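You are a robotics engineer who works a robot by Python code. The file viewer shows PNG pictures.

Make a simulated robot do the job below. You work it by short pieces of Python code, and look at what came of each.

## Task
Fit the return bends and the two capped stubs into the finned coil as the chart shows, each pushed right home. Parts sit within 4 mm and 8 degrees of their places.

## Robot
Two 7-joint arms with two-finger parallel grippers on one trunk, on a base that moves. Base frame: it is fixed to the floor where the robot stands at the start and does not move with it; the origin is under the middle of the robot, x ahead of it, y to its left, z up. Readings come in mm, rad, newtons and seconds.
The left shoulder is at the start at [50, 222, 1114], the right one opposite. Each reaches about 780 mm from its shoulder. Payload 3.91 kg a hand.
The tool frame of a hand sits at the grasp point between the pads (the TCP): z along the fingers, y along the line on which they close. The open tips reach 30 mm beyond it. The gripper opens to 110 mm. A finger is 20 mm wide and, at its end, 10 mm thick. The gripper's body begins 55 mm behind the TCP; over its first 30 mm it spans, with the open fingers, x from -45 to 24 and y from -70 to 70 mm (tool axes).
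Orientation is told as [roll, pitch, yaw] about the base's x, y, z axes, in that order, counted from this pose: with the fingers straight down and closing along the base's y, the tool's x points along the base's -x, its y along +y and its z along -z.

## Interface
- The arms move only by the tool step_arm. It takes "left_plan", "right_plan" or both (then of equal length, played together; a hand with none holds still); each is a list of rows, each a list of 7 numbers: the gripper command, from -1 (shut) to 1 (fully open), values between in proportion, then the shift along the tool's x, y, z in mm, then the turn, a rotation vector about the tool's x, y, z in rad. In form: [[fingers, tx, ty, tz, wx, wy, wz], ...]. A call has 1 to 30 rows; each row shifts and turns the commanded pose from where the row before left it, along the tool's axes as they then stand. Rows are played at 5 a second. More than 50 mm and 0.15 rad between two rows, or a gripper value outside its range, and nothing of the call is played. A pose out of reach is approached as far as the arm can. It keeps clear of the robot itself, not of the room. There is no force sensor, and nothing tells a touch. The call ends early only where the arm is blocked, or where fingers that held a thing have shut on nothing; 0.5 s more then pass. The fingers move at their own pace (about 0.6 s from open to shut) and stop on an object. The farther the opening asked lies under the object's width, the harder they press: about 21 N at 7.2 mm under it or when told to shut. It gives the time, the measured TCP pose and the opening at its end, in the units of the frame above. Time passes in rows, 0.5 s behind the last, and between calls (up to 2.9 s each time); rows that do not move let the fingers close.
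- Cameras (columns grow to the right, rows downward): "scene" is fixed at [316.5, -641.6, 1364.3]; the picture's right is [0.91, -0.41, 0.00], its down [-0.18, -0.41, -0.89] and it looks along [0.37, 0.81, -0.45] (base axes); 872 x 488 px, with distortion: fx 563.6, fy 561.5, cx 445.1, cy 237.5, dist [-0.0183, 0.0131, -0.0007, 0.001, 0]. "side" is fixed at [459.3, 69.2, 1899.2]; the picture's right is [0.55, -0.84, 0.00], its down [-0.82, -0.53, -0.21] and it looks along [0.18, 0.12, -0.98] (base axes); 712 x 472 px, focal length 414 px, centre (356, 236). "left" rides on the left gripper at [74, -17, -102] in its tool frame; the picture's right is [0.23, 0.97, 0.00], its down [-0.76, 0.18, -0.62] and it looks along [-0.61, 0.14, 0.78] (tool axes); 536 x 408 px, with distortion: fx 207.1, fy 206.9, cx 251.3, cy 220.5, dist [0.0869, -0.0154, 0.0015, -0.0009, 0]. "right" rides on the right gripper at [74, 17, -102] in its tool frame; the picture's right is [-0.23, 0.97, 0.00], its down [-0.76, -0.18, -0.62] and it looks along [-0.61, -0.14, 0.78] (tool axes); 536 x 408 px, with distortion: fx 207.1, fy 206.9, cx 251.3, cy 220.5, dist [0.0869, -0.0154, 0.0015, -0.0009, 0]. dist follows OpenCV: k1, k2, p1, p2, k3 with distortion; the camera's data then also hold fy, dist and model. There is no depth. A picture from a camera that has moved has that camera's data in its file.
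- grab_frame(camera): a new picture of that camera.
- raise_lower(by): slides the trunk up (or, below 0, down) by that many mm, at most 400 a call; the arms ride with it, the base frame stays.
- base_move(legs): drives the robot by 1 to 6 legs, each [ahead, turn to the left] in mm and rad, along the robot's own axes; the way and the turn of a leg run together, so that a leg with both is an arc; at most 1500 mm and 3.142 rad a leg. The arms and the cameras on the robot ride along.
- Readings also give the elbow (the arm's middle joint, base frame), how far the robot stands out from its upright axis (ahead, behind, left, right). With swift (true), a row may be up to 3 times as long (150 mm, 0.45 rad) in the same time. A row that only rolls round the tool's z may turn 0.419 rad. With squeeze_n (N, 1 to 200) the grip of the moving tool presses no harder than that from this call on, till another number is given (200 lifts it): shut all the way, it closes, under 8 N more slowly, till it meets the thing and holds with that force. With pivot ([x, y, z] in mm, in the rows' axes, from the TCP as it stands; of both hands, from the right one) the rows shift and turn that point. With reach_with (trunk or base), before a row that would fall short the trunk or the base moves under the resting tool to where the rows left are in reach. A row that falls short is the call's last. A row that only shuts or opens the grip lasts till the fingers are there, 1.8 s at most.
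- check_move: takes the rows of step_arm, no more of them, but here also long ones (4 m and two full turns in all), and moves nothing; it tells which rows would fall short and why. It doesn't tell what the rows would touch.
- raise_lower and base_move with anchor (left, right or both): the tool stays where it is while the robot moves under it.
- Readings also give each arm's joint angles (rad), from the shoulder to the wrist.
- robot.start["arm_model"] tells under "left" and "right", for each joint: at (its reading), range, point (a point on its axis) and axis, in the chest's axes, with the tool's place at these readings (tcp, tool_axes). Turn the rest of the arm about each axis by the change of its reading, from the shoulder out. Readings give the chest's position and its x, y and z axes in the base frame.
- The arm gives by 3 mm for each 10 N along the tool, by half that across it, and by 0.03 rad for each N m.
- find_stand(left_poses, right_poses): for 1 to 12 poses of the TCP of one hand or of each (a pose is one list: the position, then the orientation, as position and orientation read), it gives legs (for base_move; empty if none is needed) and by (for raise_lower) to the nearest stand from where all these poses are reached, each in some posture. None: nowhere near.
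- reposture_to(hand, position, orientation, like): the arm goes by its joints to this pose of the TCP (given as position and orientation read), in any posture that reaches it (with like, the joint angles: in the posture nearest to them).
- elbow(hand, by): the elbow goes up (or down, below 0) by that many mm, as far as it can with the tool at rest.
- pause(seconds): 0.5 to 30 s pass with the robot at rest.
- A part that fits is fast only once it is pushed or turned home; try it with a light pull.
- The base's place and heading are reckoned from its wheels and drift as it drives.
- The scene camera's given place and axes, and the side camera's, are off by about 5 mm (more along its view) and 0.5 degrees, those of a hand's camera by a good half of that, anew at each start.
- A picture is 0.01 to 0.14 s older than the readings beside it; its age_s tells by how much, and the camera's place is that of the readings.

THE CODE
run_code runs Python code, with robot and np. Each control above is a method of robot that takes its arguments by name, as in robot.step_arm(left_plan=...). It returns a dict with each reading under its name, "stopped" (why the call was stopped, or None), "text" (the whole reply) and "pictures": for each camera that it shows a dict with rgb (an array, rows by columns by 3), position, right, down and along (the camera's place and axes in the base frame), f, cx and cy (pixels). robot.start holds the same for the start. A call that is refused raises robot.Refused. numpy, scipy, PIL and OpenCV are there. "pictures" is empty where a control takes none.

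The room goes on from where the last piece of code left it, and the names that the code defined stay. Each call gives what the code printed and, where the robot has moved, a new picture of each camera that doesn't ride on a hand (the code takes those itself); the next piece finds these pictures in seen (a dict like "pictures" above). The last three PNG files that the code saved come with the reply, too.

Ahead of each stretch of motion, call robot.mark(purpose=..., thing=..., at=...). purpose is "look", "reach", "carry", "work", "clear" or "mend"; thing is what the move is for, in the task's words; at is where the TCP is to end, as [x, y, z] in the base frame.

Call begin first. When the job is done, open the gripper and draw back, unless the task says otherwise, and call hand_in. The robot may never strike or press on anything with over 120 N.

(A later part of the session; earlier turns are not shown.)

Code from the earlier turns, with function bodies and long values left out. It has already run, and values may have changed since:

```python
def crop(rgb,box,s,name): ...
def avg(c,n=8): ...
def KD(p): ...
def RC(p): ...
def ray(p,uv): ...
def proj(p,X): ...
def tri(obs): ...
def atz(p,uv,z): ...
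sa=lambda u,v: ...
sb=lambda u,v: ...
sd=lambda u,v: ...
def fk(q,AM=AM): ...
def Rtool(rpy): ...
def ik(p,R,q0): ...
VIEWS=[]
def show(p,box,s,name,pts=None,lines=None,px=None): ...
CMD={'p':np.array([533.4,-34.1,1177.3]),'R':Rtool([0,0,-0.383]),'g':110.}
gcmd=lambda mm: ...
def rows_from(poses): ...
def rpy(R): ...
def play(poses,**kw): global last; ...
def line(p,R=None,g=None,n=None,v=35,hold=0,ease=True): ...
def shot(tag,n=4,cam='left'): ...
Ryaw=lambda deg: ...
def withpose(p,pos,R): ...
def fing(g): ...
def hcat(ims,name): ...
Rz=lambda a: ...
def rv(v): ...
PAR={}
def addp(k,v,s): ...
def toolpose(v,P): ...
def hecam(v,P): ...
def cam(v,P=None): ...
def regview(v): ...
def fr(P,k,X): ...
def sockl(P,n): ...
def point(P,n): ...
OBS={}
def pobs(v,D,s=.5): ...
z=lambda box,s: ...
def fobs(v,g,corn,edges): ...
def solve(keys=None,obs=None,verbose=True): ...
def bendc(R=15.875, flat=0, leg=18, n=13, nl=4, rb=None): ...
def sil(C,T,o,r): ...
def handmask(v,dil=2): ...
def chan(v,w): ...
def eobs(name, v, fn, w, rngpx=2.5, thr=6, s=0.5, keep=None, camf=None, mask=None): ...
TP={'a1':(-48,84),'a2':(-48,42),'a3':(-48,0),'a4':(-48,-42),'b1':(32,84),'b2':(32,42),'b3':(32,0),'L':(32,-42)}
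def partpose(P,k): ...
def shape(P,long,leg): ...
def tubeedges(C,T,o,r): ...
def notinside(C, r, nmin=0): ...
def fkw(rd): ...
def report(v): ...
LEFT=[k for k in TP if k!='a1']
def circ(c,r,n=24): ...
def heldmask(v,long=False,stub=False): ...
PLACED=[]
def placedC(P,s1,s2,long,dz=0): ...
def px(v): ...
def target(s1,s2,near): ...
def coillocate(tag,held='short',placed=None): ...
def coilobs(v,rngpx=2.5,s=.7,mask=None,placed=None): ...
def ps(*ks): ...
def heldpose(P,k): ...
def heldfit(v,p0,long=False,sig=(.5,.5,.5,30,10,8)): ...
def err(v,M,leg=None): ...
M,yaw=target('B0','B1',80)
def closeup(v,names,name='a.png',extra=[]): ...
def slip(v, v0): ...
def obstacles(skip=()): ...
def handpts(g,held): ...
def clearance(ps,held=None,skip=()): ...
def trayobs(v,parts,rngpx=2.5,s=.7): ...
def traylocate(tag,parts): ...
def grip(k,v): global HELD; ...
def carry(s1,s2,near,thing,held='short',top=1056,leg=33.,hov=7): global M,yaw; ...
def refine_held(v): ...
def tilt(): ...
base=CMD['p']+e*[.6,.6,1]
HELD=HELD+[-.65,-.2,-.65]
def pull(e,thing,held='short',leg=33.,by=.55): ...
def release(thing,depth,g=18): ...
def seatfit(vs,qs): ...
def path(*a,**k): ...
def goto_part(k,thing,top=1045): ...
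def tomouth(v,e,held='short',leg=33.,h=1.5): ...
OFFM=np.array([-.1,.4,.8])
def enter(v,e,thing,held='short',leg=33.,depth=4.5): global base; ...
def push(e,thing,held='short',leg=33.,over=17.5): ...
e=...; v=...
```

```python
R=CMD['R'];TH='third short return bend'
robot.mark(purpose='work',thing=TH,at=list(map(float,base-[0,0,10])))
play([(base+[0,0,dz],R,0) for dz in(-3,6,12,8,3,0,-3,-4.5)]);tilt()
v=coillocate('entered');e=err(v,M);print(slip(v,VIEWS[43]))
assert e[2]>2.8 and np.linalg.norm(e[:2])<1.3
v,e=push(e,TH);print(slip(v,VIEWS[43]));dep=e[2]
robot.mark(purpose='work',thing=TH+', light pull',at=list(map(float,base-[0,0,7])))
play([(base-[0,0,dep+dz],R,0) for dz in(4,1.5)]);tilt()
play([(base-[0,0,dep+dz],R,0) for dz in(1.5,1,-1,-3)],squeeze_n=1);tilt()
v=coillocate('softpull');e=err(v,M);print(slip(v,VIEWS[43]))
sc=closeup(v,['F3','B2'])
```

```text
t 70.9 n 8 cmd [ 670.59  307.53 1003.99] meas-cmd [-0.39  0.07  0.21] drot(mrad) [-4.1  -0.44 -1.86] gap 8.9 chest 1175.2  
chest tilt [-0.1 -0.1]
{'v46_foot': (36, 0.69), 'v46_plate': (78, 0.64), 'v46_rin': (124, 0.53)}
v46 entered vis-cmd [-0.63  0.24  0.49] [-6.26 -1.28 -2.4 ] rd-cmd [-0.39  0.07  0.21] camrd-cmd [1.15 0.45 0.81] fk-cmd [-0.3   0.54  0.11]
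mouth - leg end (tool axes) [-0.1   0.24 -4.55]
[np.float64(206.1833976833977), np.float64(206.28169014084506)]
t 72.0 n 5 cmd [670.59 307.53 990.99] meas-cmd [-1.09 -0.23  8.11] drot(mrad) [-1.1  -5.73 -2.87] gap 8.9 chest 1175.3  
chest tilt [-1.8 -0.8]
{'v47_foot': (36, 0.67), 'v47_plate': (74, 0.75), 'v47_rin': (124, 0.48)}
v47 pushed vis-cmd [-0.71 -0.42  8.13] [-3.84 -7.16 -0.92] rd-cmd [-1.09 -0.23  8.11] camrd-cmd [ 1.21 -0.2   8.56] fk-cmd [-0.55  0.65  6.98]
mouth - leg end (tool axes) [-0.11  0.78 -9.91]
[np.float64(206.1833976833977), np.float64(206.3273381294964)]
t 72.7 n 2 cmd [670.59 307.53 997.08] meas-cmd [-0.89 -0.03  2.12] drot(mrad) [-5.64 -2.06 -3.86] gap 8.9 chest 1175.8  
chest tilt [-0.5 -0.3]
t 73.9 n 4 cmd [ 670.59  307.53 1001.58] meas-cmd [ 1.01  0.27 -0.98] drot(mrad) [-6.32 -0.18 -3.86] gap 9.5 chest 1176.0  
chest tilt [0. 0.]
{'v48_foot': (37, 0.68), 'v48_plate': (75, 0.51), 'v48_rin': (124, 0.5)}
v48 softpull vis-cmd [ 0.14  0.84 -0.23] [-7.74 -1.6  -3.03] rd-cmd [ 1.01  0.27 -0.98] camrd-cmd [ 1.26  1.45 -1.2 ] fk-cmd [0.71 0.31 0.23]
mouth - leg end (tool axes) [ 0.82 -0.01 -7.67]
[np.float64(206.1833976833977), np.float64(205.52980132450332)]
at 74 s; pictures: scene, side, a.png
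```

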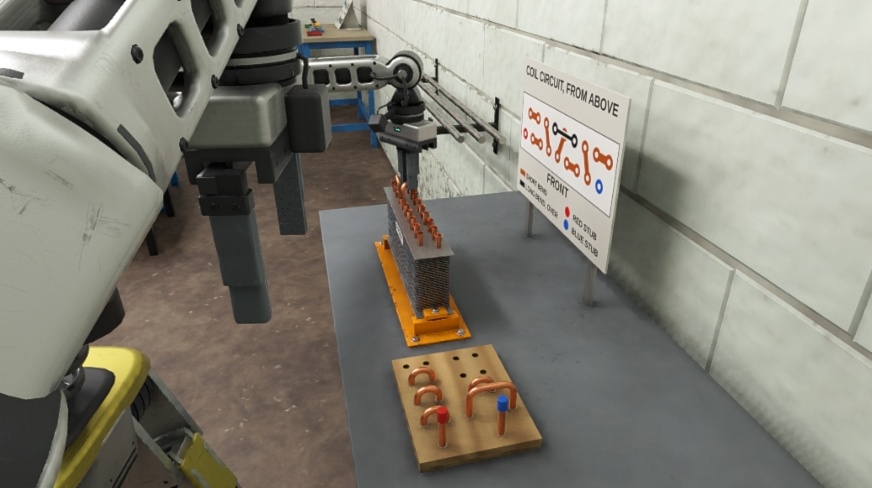

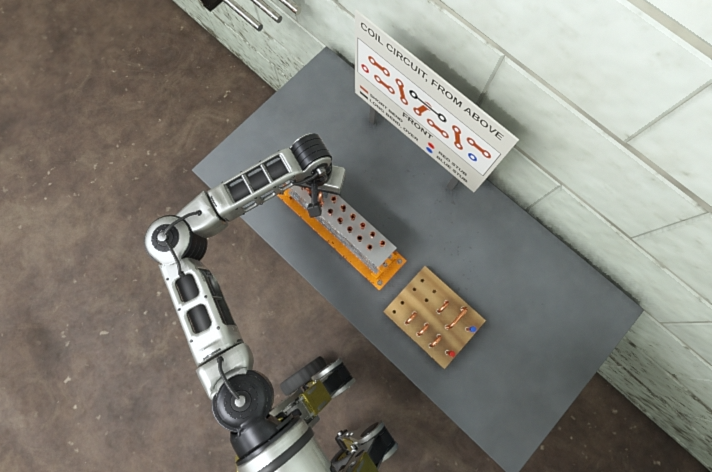

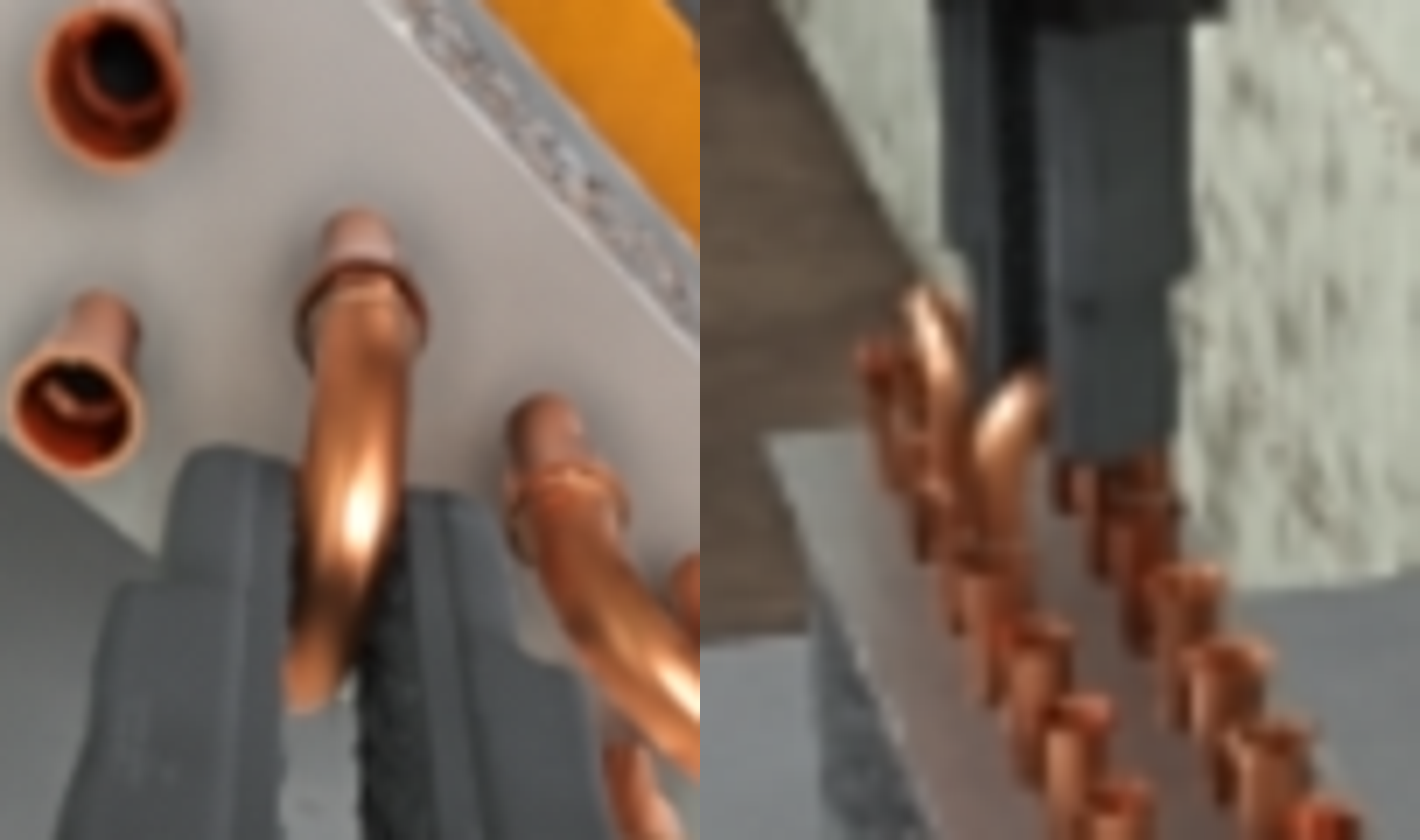

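```python
robot.mark(purpose='work',thing=TH,at=list(map(float,base-[0,0,10])))
play([(base-[0,0,dz],R,0) for dz in(7.5,10,14,17,17.5)],squeeze_n=200);tilt()
v=coillocate('pushed');e=err(v,M);print(slip(v,VIEWS[43]));assert e[2]>9.4
def finish(TH,e,q,name='b.png',g=18):
    release(TH,e[2]-.1,g);PLACED.append(q)
    v=coillocate('released',held=None);closeup(v,[n for n in q[:2] if n],name);return v
finish(TH,e,('F3','B2',False))
OFFT=np.array([0,.9,.8])
v=goto_part('b3','fourth short return bend')
show(v,(0,0,400,260),3,'a.png',px=px(v))
```

```text
t 75.0 n 5 cmd [670.59 307.53 990.99] meas-cmd [ 0.61 -0.43  7.01] drot(mrad) [-1.35 -7.95 -0.88] gap 8.9 chest 1176.6  
chest tilt [-1.3 -0.7]
{'v49_foot': (37, 0.68), 'v49_plate': (74, 0.74), 'v49_rin': (124, 0.42)}
v49 pushed vis-cmd [-0.55  0.18  7.59] [-3.05 -8.76 -0.8 ] rd-cmd [ 0.61 -0.43  7.01] camrd-cmd [0.63 1.01 6.87] fk-cmd [-0.97 -1.73  8.22]
mouth - leg end (tool axes) [  0.32   0.26 -10.45]
[np.float64(206.1833976833977), np.float64(205.65770609318997)]
t 75.9 n 3 cmd [670.59 307.53 997.34] meas-cmd [-0.99 -0.23 -0.94] drot(mrad) [-0.16 -5.38 -1.87] gap 18.0 chest 1176.0  
{'v50_foot': (36, 0.69), 'v50_plate': (69, 0.87), 'v50_rin': (123, 0.54)}
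v50 released vis-cmd [-1.29  0.55 -0.65] [-1.48 -5.42 -0.11] rd-cmd [-0.99 -0.23 -0.94] camrd-cmd [1.69 1.57 0.14] fk-cmd [-2.29 -0.44 -0.47]
clear [  6  19  46  60  60  59  57  60  86 104 128 112  72  34  14   8   8   8]
t 79.9 n 18 cmd [626.27 -89.62 840.99] meas-cmd [-0.67  0.02  0.81] drot(mrad) [-1.97  0.34  3.91] gap 23.8 chest 1176.0  
{'v51_a2': (29, 0.44), 'v51_a3': (22, 0.35), 'v51_a4': (14, 0.43), 'v51_b3': (26, 0.45), 'v51_L': (36, 0.43), 'v51_tray': (50, 0.38), 'v51_hole': (60, 0.23)}
v51 at b3 vis-cmd [ 0.1   0.28 -0.22] [-3.82  0.98  3.55] rd-cmd [-0.67  0.02  0.81] camrd-cmd [-0.4   0.35  0.3 ] fk-cmd [-1.32 -1.08  0.68]
part in tool [ 0.16  0.78 20.3 ] [ 0.01 -0.09 -0.   -1.88  0.01 -3.17]
at 80 s; pictures: scene, side, b.png, a.png
```

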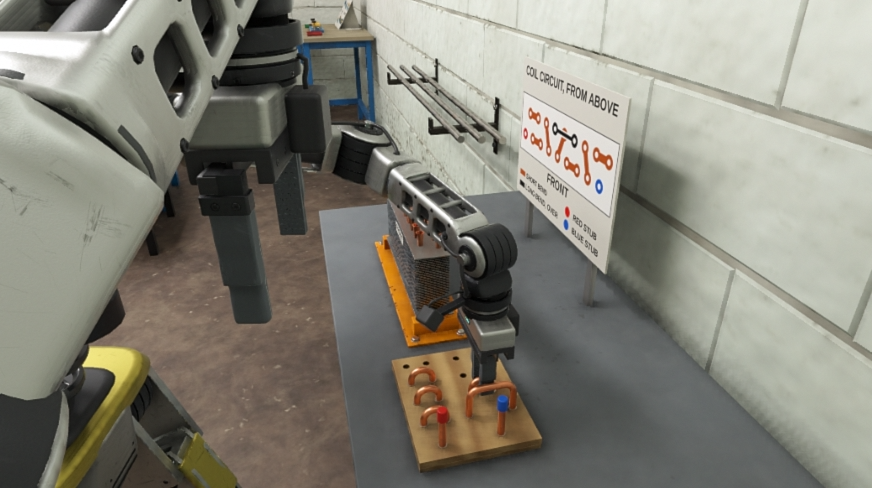

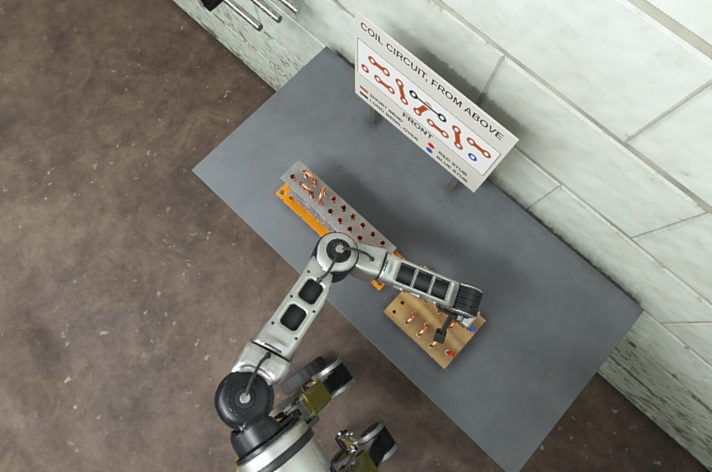

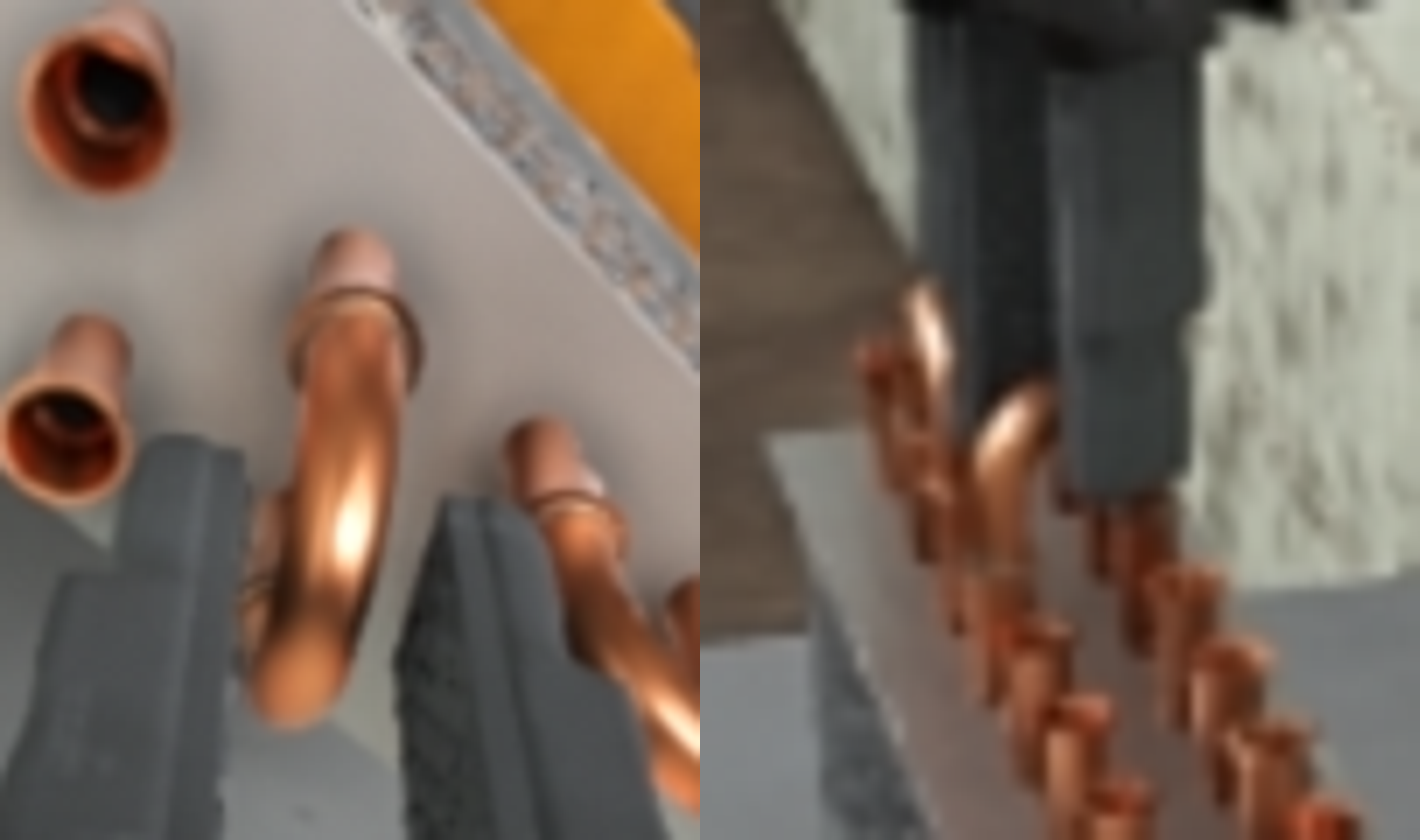

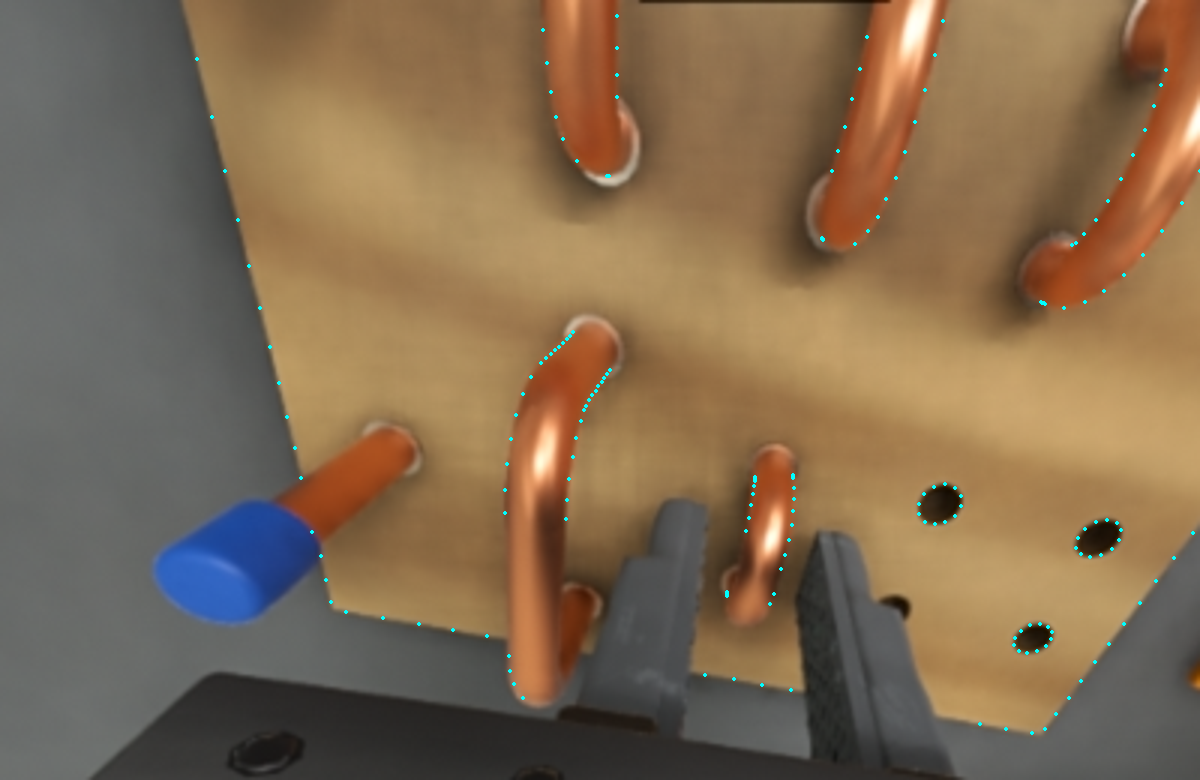

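```python
def grip(k,v):
    global HELD
    tp,tR=toolpose(v,PAR);pp,pR=partpose(PAR,k);tgt=CMD['p']+(pp-(tp+tR@[0,0,21.3]))*.7
    r=play([(tgt,CMD['R'],12),(tgt,CMD['R'],0)]);LEFT.remove(k)
    w=shot('grip '+k);regview(w);w['gone']=[j for j in TP if j not in LEFT and j!=k];w['mask']=heldmask(w,k=='L')
    for it in range(3):
        trayobs(w,LEFT,3.5 if it==0 else 2);solve([w['id']],[o for o in OBS if o.startswith(w['id']+'_')],verbose=False)
    report(w);tp,tR=toolpose(w,PAR);h=tR.T@(pp-tp);print('held',h);HELD=np.array([h[0],.1,h[2]]);assert 7.5<r['left_finger_gap']<10.5
    return w
def carry(s1,s2,near,thing,held='short',top=1050,leg=33.,hov=5.5,rot=(.13,.9)):
    global M,yaw
    M,yaw=target(s1,s2,near);R=Ryaw(yaw);goal=M-R@(HELD+[0,0,leg])+[0,0,hov]-OFFM;c=CMD['p']
    ps=path([c+[0,0,70],[c[0],c[1]+5,top-5],[c[0]*.25+goal[0]*.75,c[1]*.25+goal[1]*.75,top],[goal[0],goal[1],top-8],goal],R,rot=rot)
    ps=ps[:-1]+[((ps[-2][0]+3*ps[-1][0])/4,R,0),ps[-1]]
    cl=clearance(ps,held,skip=(s1,s2));assert cl.min()>3
    print(robot.check_move(left_plan=rows_from(ps))['text'][:300])
    robot.mark(purpose='carry',thing=thing,at=list(map(float,goal-[0,0,hov])))
    r=play(ps);assert not r['stopped']
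    v=coillocate('hover '+s1,held);return v,err(v,M,leg)
TH='fourth short return bend'
vg=grip('b3',v)
v,e=carry('F4','B4',140,TH,rot=(.12,.93));refine_held(v);e=err(v,M)
sc=closeup(v,['F4','B4']);show(cam(v),(130,0,480,260),4,'b.png',px=px(v))
```

```text
t 80.9 n 2 cmd [626.25 -89.05 841.69] meas-cmd [-0.25  0.45  1.11] drot(mrad) [-3.94  0.7  -6.09] gap 8.9 chest 1176.0  
v52 grip b3 vis-cmd [0.48 0.55 0.69] [-4.76  0.53 -3.95] rd-cmd [-0.25  0.45  1.11] camrd-cmd [-0.2   1.48  1.91] fk-cmd [-0.31 -0.06  1.34]
held [ 0.38 -0.06 21.91]
clear [ 16  17  22  32  41  55  75  96 119 134 115  97  81  69  50  41  40  40  40  39  38  34  30  25  24  23]
every row is in reach
t 86.4 n 26 cmd [ 661.08  260.38 1013.36] meas-cmd [ 0.22 -0.58 -0.06] drot(mrad) [ 0.25 -2.82 -2.23] gap 8.9 chest 1175.6  
{'v53_foot': (63, 0.53), 'v53_plate': (109, 0.7), 'v53_rin': (157, 0.57)}
v53 hover F4 vis-cmd [-0.13 -0.33 -0.82] [-0.04 -3.51 -1.72] rd-cmd [ 0.22 -0.58 -0.06] camrd-cmd [ 1.14 -0.52 -0.36] fk-cmd [-0.3  -1.11 -1.43]
mouth - leg end (tool axes) [-0.61 -0.45  3.88]
held x: tray 0.38162837494249907 picture 0.20851974536782053
mouth - leg end (tool axes) [-0.52 -0.45  3.88]
at 86 s; pictures: scene, side, a.png, b.png
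```

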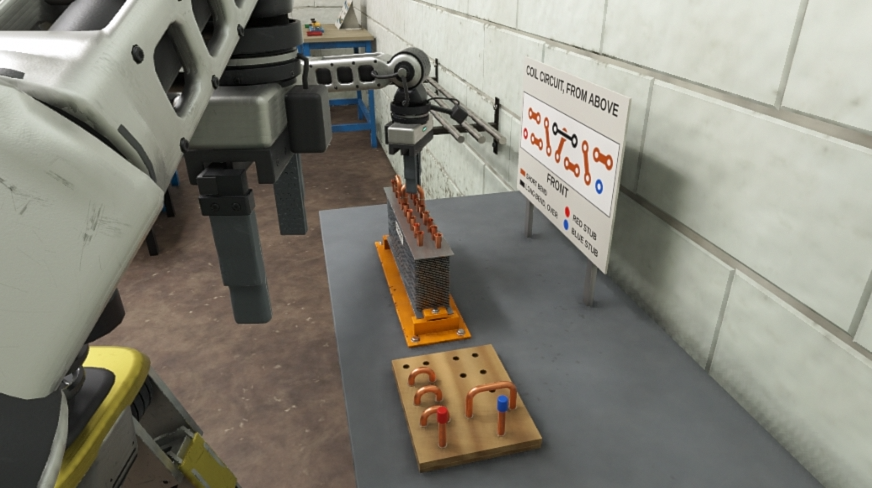

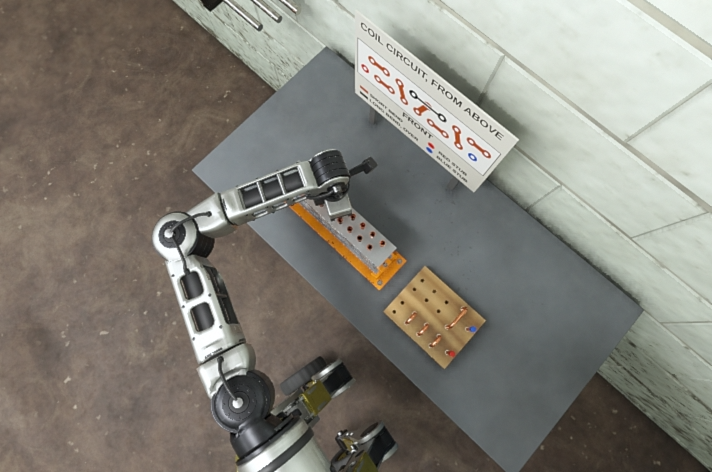

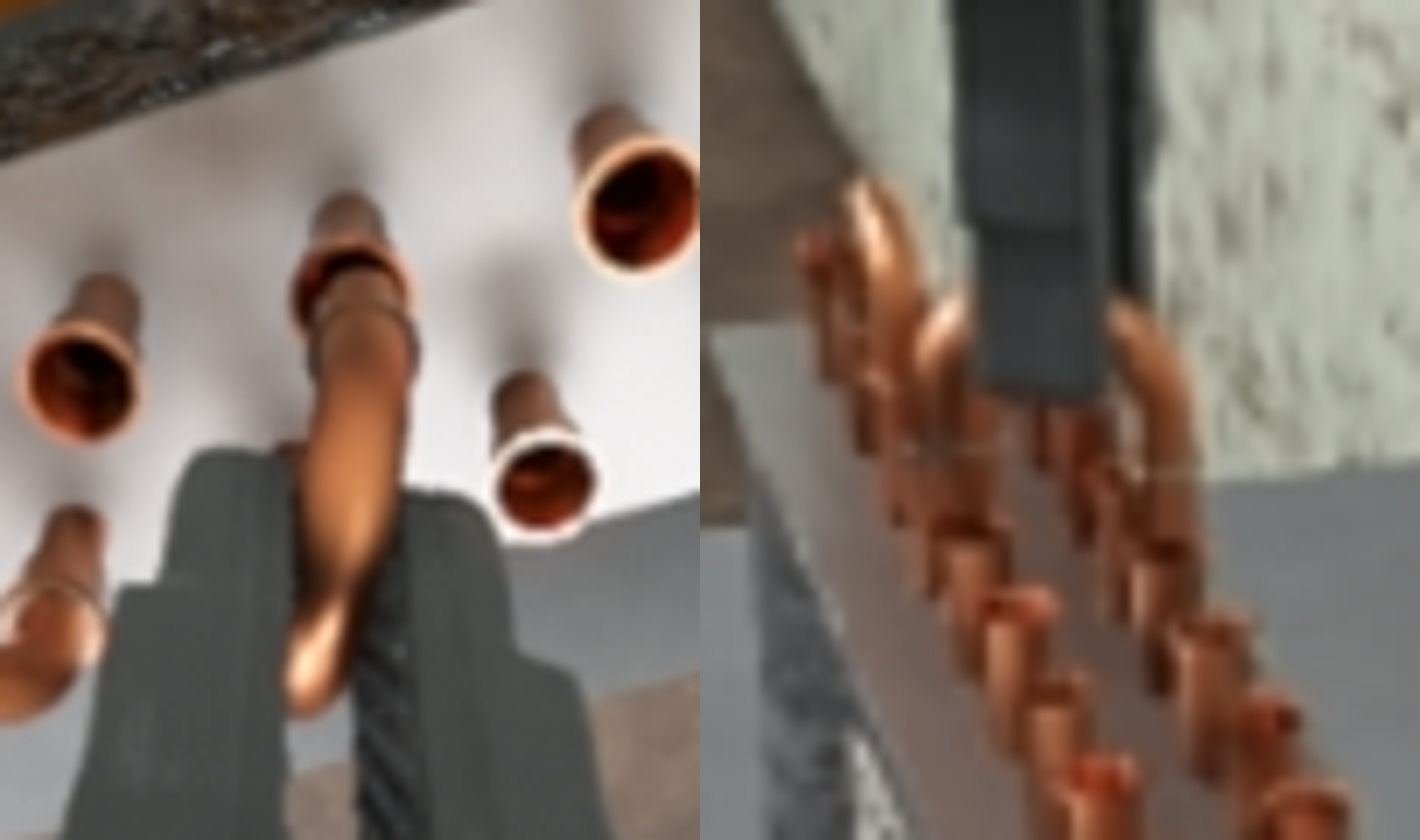

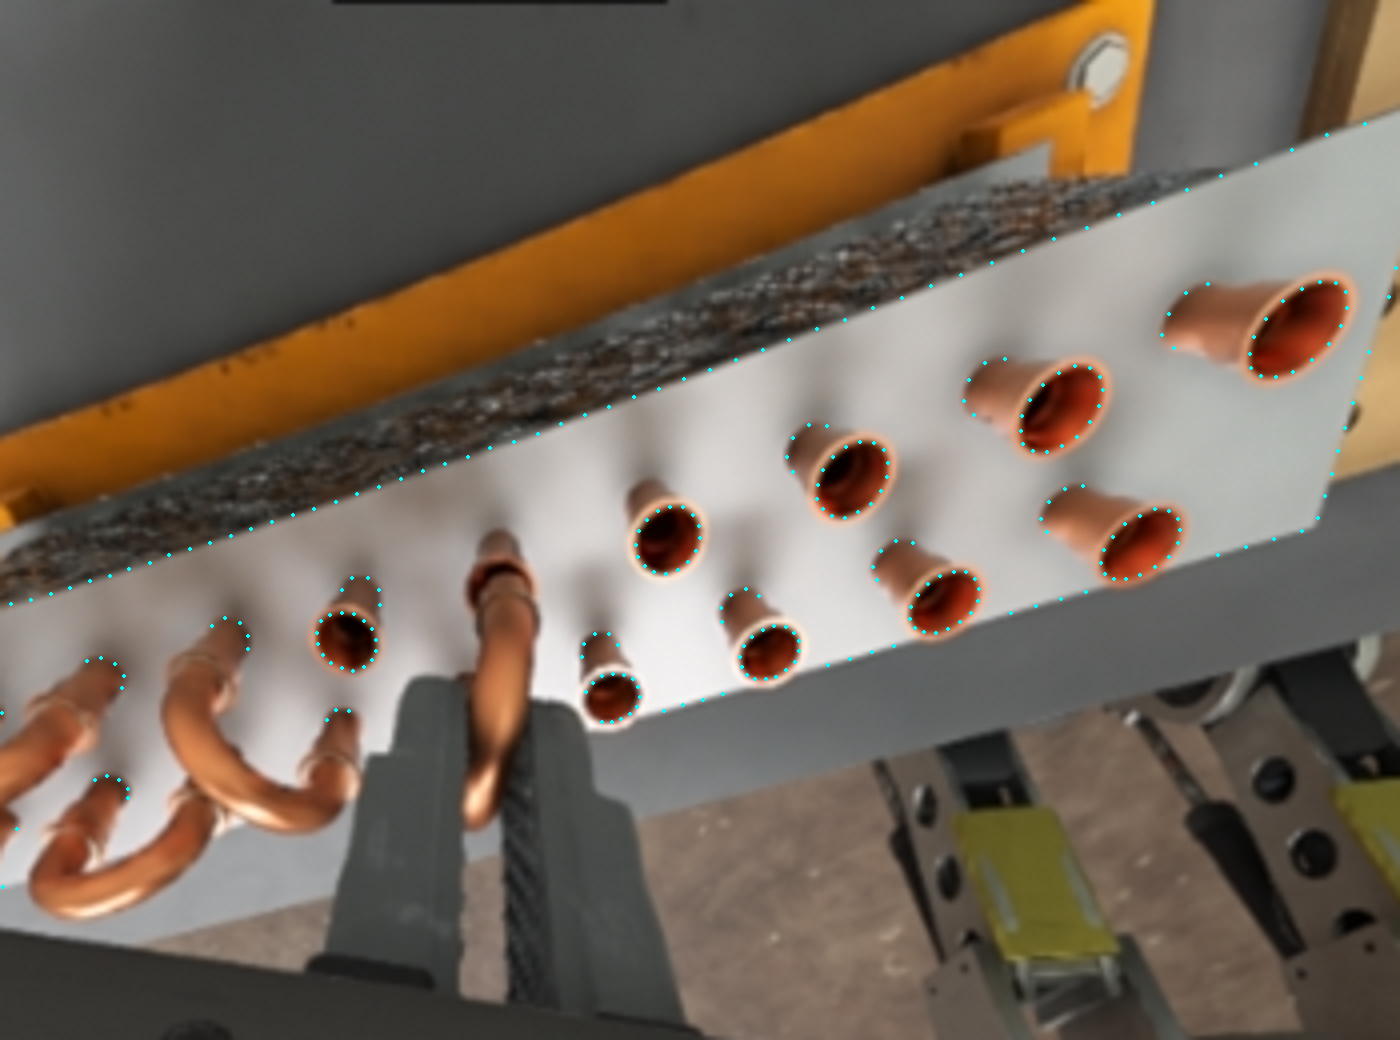

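```python
def seat(v,e,TH,held='short',leg=33.):
    v0=v
    v,e=enter(v,e,TH,held,leg);s=slip(v,v0);print(s)
    assert e[2]>2.6 and np.linalg.norm(e[:2])<1.4 and (held!='short' or abs(s[1]-s[0])<1.3)
    v,e=push(e,TH,held,leg);s=slip(v,v0);print(s)
    assert 9.2<e[2]<11 and (held!='short' or abs(s[1]-s[0])<1.3)
    return v,e
v,e=seat(v,e,TH)
finish(TH,e,('F4','B4',False))
def goto_part(k,thing,top=1045,rot=(.1,.8)):
    pp,pR=partpose(PAR,k);goal=pp+[0,0,21.3]-OFFT;c=CMD['p']
    ps=path([[c[0],c[1],top-2],[c[0]*.75+goal[0]*.25,c[1]*.75+goal[1]*.25,top],[goal[0],goal[1]+5,top-10],goal+[0,0,60],goal],Ryaw(-9.85),g=24,rot=rot,gfrom=.3)
    ps=ps[:-1]+[((ps[-2][0]+3*ps[-1][0])/4,)+ps[-1][1:],ps[-1]]
    cl=clearance(ps,skip=(k,PLACED[-1][0]));assert cl.min()>1.5
    robot.mark(purpose='reach',thing=thing,at=list(map(float,goal)))
    r=play(ps);assert not r['stopped']
    v=traylocate('at '+k,LEFT)
    solve([v['id'],'p'+k],[o for o in OBS if o.startswith(v['id']+'_') or o.endswith('_'+k)],verbose=False)
    tp,tR=toolpose(v,PAR);pp,pR=partpose(PAR,k);print('part in tool',tR.T@(pp-tp),PAR['p'+k]);return v
OFFT=np.array([0,.8,.6]);TH='fifth short return bend'
v=goto_part('a2',TH,rot=(.08,.9))
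show(v,(0,0,400,260),3,'a.png',px=px(v))
```

```text
t 87.7 n 5 cmd [ 660.97  260.65 1004.08] meas-cmd [ 0.33 -0.55  1.12] drot(mrad) [ 1.79 -4.1  -2.23] gap 8.9 chest 1175.6  
chest tilt [0. 0.]
{'v54_foot': (64, 0.61), 'v54_plate': (108, 0.73), 'v54_rin': (148, 0.56)}
v54 entered vis-cmd [-0.3  -0.01  1.75] [ 0.9  -4.82 -2.4 ] rd-cmd [ 0.33 -0.55  1.12] camrd-cmd [1.08 0.86 1.89] fk-cmd [-0.03 -0.57  1.14]
mouth - leg end (tool axes) [ 0.07 -0.11 -2.82]
[np.float64(206.59897610921502), np.float64(206.67704918032786)]
t 88.8 n 5 cmd [660.97 260.65 991.08] meas-cmd [-0.27  1.15  6.02] drot(mrad) [ 0.63 -7.04 -0.22] gap 8.9 chest 1176.9  
chest tilt [-1.2 -0.5]
{'v55_foot': (64, 0.62), 'v55_plate': (106, 0.74), 'v55_rin': (139, 0.56)}
v55 pushed vis-cmd [-0.24  0.12  7.07] [ 0.65 -7.65 -1.67] rd-cmd [-0.27  1.15  6.02] camrd-cmd [ 1.22 -0.18  7.19] fk-cmd [ 0.31 -0.15  7.4 ]
mouth - leg end (tool axes) [  0.04   0.08 -10.5 ]
[np.float64(206.59897610921502), np.float64(207.14705882352942)]
t 89.7 n 3 cmd [660.97 260.65 997.38] meas-cmd [-0.47  1.15 -0.48] drot(mrad) [ 0.38 -4.23 -0.23] gap 17.8 chest 1175.9  
{'v56_foot': (61, 0.63), 'v56_plate': (106, 0.74), 'v56_rin': (133, 0.58)}
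v56 released vis-cmd [-0.4   0.2   0.57] [ 0.53 -4.45 -1.68] rd-cmd [-0.47  1.15 -0.48] camrd-cmd [-0.44  0.77  1.41] fk-cmd [-0.77  0.45  0.36]
clear [ 17  20  32  53  60  60  59  59  58  61  69  84  90  97 105 112 117 110  91  69  48  28  15  14  14  14]
t 95.1 n 26 cmd [554.54 -34.26 841.16] meas-cmd [-0.24  1.06  1.14] drot(mrad) [-0.29  4.11 -4.08] gap 23.9 chest 1175.6  
{'v57_a2': (30, 0.76), 'v57_a3': (35, 0.4), 'v57_a4': (37, 0.29), 'v57_L': (14, 0.18), 'v57_tray': (42, 0.14), 'v57_hole': (23, 0.21)}
v57 at a2 vis-cmd [-0.01  1.28  0.63] [-1.37  2.92 -3.75] rd-cmd [-0.24  1.06  1.14] camrd-cmd [0.75 1.49 0.63] fk-cmd [-0.53  1.45  0.69]
part in tool [-0.1  -0.38 21.29] [-0.03 -0.06  0.03  7.41 -0.12 -5.62]
at 95 s; pictures: scene, side, b.png, a.png
```

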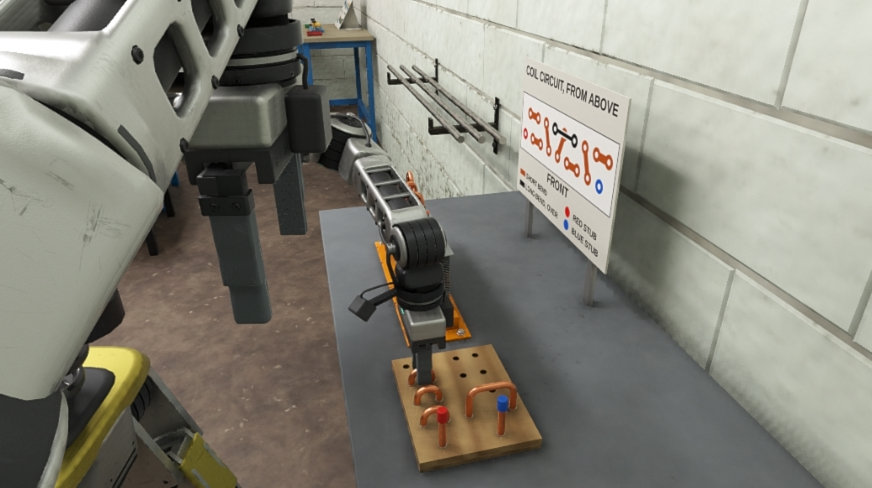

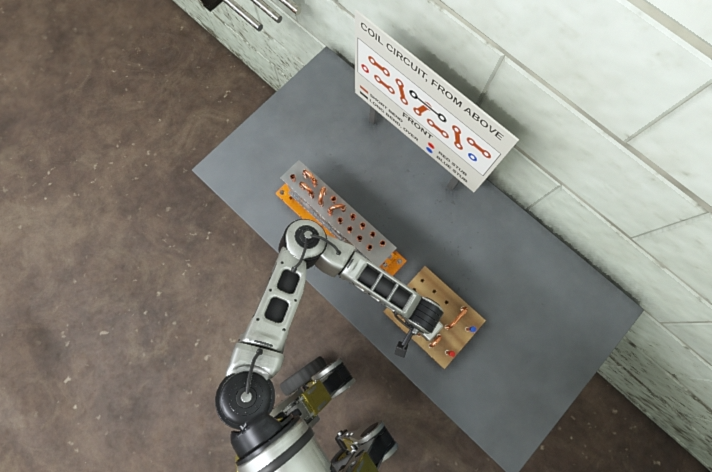

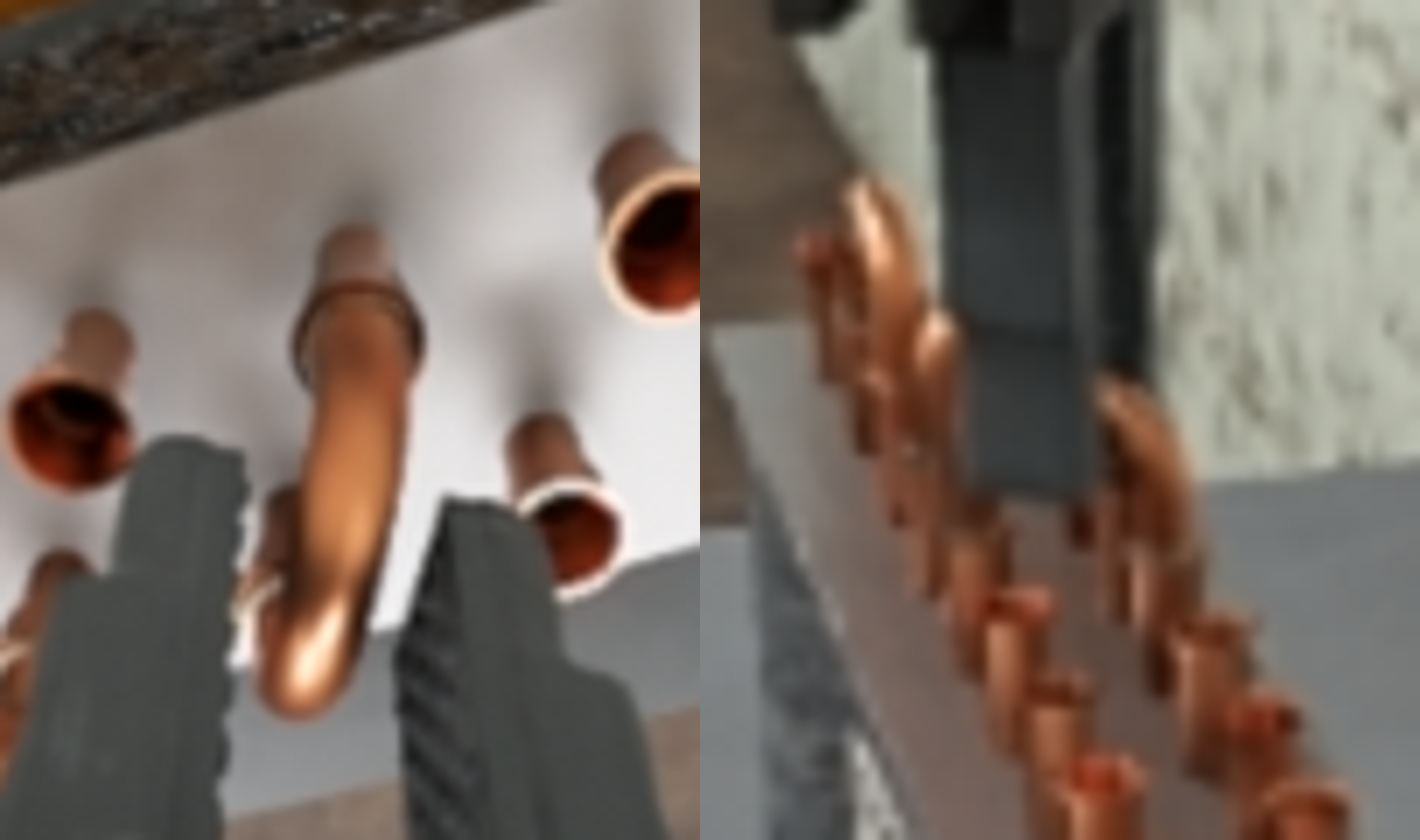

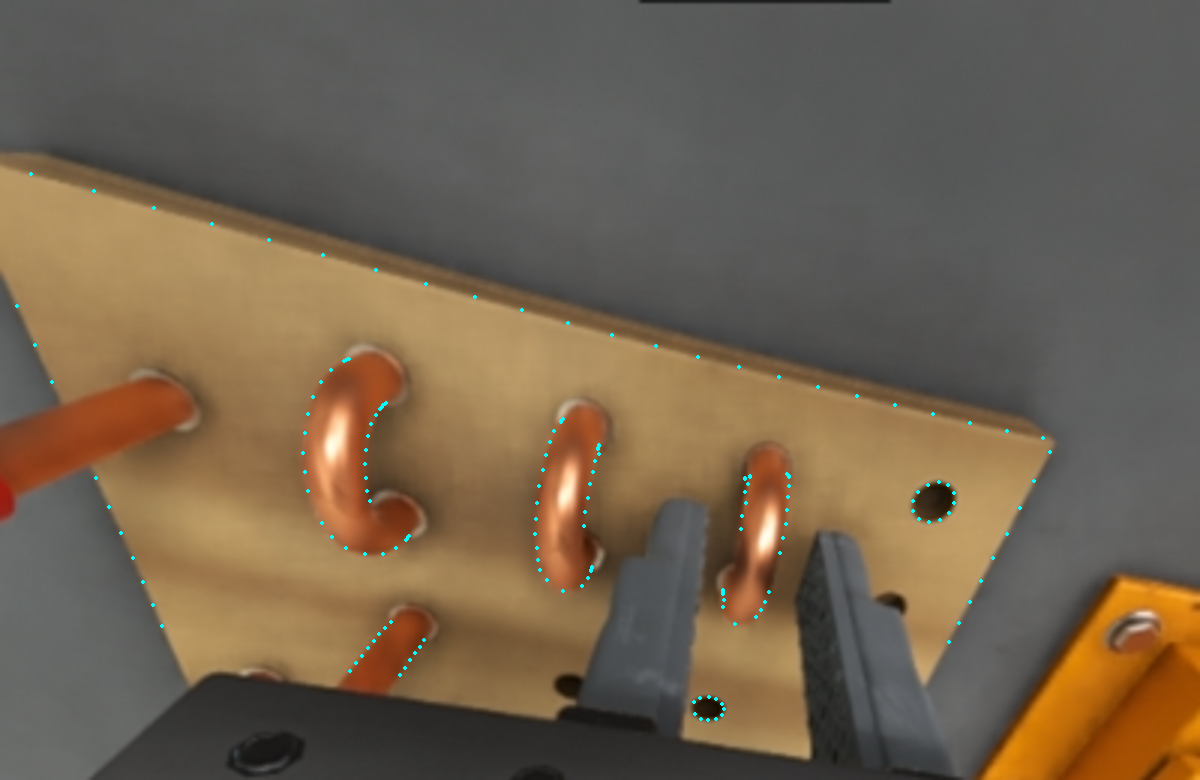

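```python
for w in VIEWS:
    if w['tag'].startswith('at'): print(w['tag'],w['rd']['left_elbow'],w['rd']['left_position'])
vg=grip('a2',v)
v,e=carry('F5','F6',80,TH);refine_held(v);e=err(v,M)
closeup(v,['F5','F6']);assert np.linalg.norm(e[:2])<3.5
v,e=seat(v,e,TH)
finish(TH,e,('F5','F6',False))
```

```text
at1 [530.7, 275.8, 1128.3] [561.3, 6.7, 841.8]
at b1 [535.4, 249.7, 1113.2] [641.0, -5.7, 841.2]
at b2 [542.8, 219.4, 1098.0] [632.4, -46.1, 843.1]
at b3 [544.7, 178.6, 1094.1] [625.6, -89.6, 841.8]
at a2 [534.0, 248.2, 1094.7] [554.3, -33.2, 842.3]
t 96.1 n 2 cmd [554.56 -34.54 841.16] meas-cmd [-1.56  0.54  0.34] drot(mrad) [-0.64  2.14 -4.08] gap 8.5 chest 1175.6  
v58 grip a2 vis-cmd [-0.6   0.62  0.69] [-1.2   2.06 -3.1 ] rd-cmd [-1.56  0.54  0.34] camrd-cmd [-0.35 -0.04  2.51] fk-cmd [-1.23  0.68  0.76]
held [-0.47  0.64 21.34]
clear [ 22  23  38  54  78 107 119  99  80  66  49  40  40  37  26  20  20  20]
every row is in reach
t 100.0 n 18 cmd [ 641.01  222.84 1012.79] meas-cmd [-0.51 -0.04 -0.99] drot(mrad) [ 0.34  1.97 -3.05] gap 8.5 chest 1175.5  
{'v59_foot': (8, 0.37), 'v59_plate': (61, 0.42), 'v59_rin': (84, 0.43)}
v59 hover F5 vis-cmd [ 0.34  0.14 -0.25] [-0.19  2.24 -2.4 ] rd-cmd [-0.51 -0.04 -0.99] camrd-cmd [ 0.84  0.16 -0.26] fk-cmd [ 0.37  0.24 -0.6 ]
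mouth - leg end (tool axes) [-0.22  0.35  4.45]
held x: tray -0.4747774628572888 picture -0.026613086197039
mouth - leg end (tool axes) [-0.44  0.35  4.45]
t 101.2 n 5 cmd [ 640.98  223.19 1003.26] meas-cmd [ 1.12  0.21 -1.76] drot(mrad) [-1.97  0.34 -3.05] gap 8.5 chest 1175.5  
chest tilt [0. 0.]
{'v60_foot': (8, 0.47), 'v60_plate': (60, 0.46), 'v60_rin': (84, 0.68)}
v60 entered vis-cmd [ 0.41  0.2  -0.06] [-2.24  1.12 -2.5 ] rd-cmd [ 1.12  0.21 -1.76] camrd-cmd [ 1.06  0.06 -0.35] fk-cmd [ 0.02  0.59 -0.58]
mouth - leg end (tool axes) [-0.12  0.4  -4.89]
[np.float64(207.28884462151393), np.float64(207.31368821292776)]
t 102.3 n 5 cmd [640.98 223.19 990.26] meas-cmd [ 0.52 -0.89  8.04] drot(mrad) [-0.86 -4.93 -3.05] gap 8.5 chest 1175.9  
chest tilt [-1.6 -0.5]
{'v61_foot': (8, 0.48), 'v61_plate': (58, 0.44), 'v61_rin': (83, 0.53)}
v61 pushed vis-cmd [0.15 0.04 8.23] [-1.37 -4.57 -1.87] rd-cmd [ 0.52 -0.89  8.04] camrd-cmd [2.07 0.39 7.85] fk-cmd [ 0.08 -1.32  7.57]
mouth - leg end (tool axes) [-0.23  0.43 -9.6 ]
[np.float64(207.28884462151393), np.float64(207.3095238095238)]
t 103.2 n 3 cmd [640.98 223.19 997.47] meas-cmd [ 0.72 -1.59  0.23] drot(mrad) [-0.69 -3.94 -3.05] gap 18.2 chest 1175.4  
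{'v62_foot': (5, 0.31), 'v62_plate': (66, 0.42), 'v62_rin': (75, 0.45)}
v62 released vis-cmd [-0.47 -0.85  1.07] [-1.98 -2.64 -1.79] rd-cmd [ 0.72 -1.59  0.23] camrd-cmd [ 1.04 -0.91  1.08] fk-cmd [-1.27  0.36  0.3 ]
at 103 s; pictures: scene, side, a.png, b.png
```

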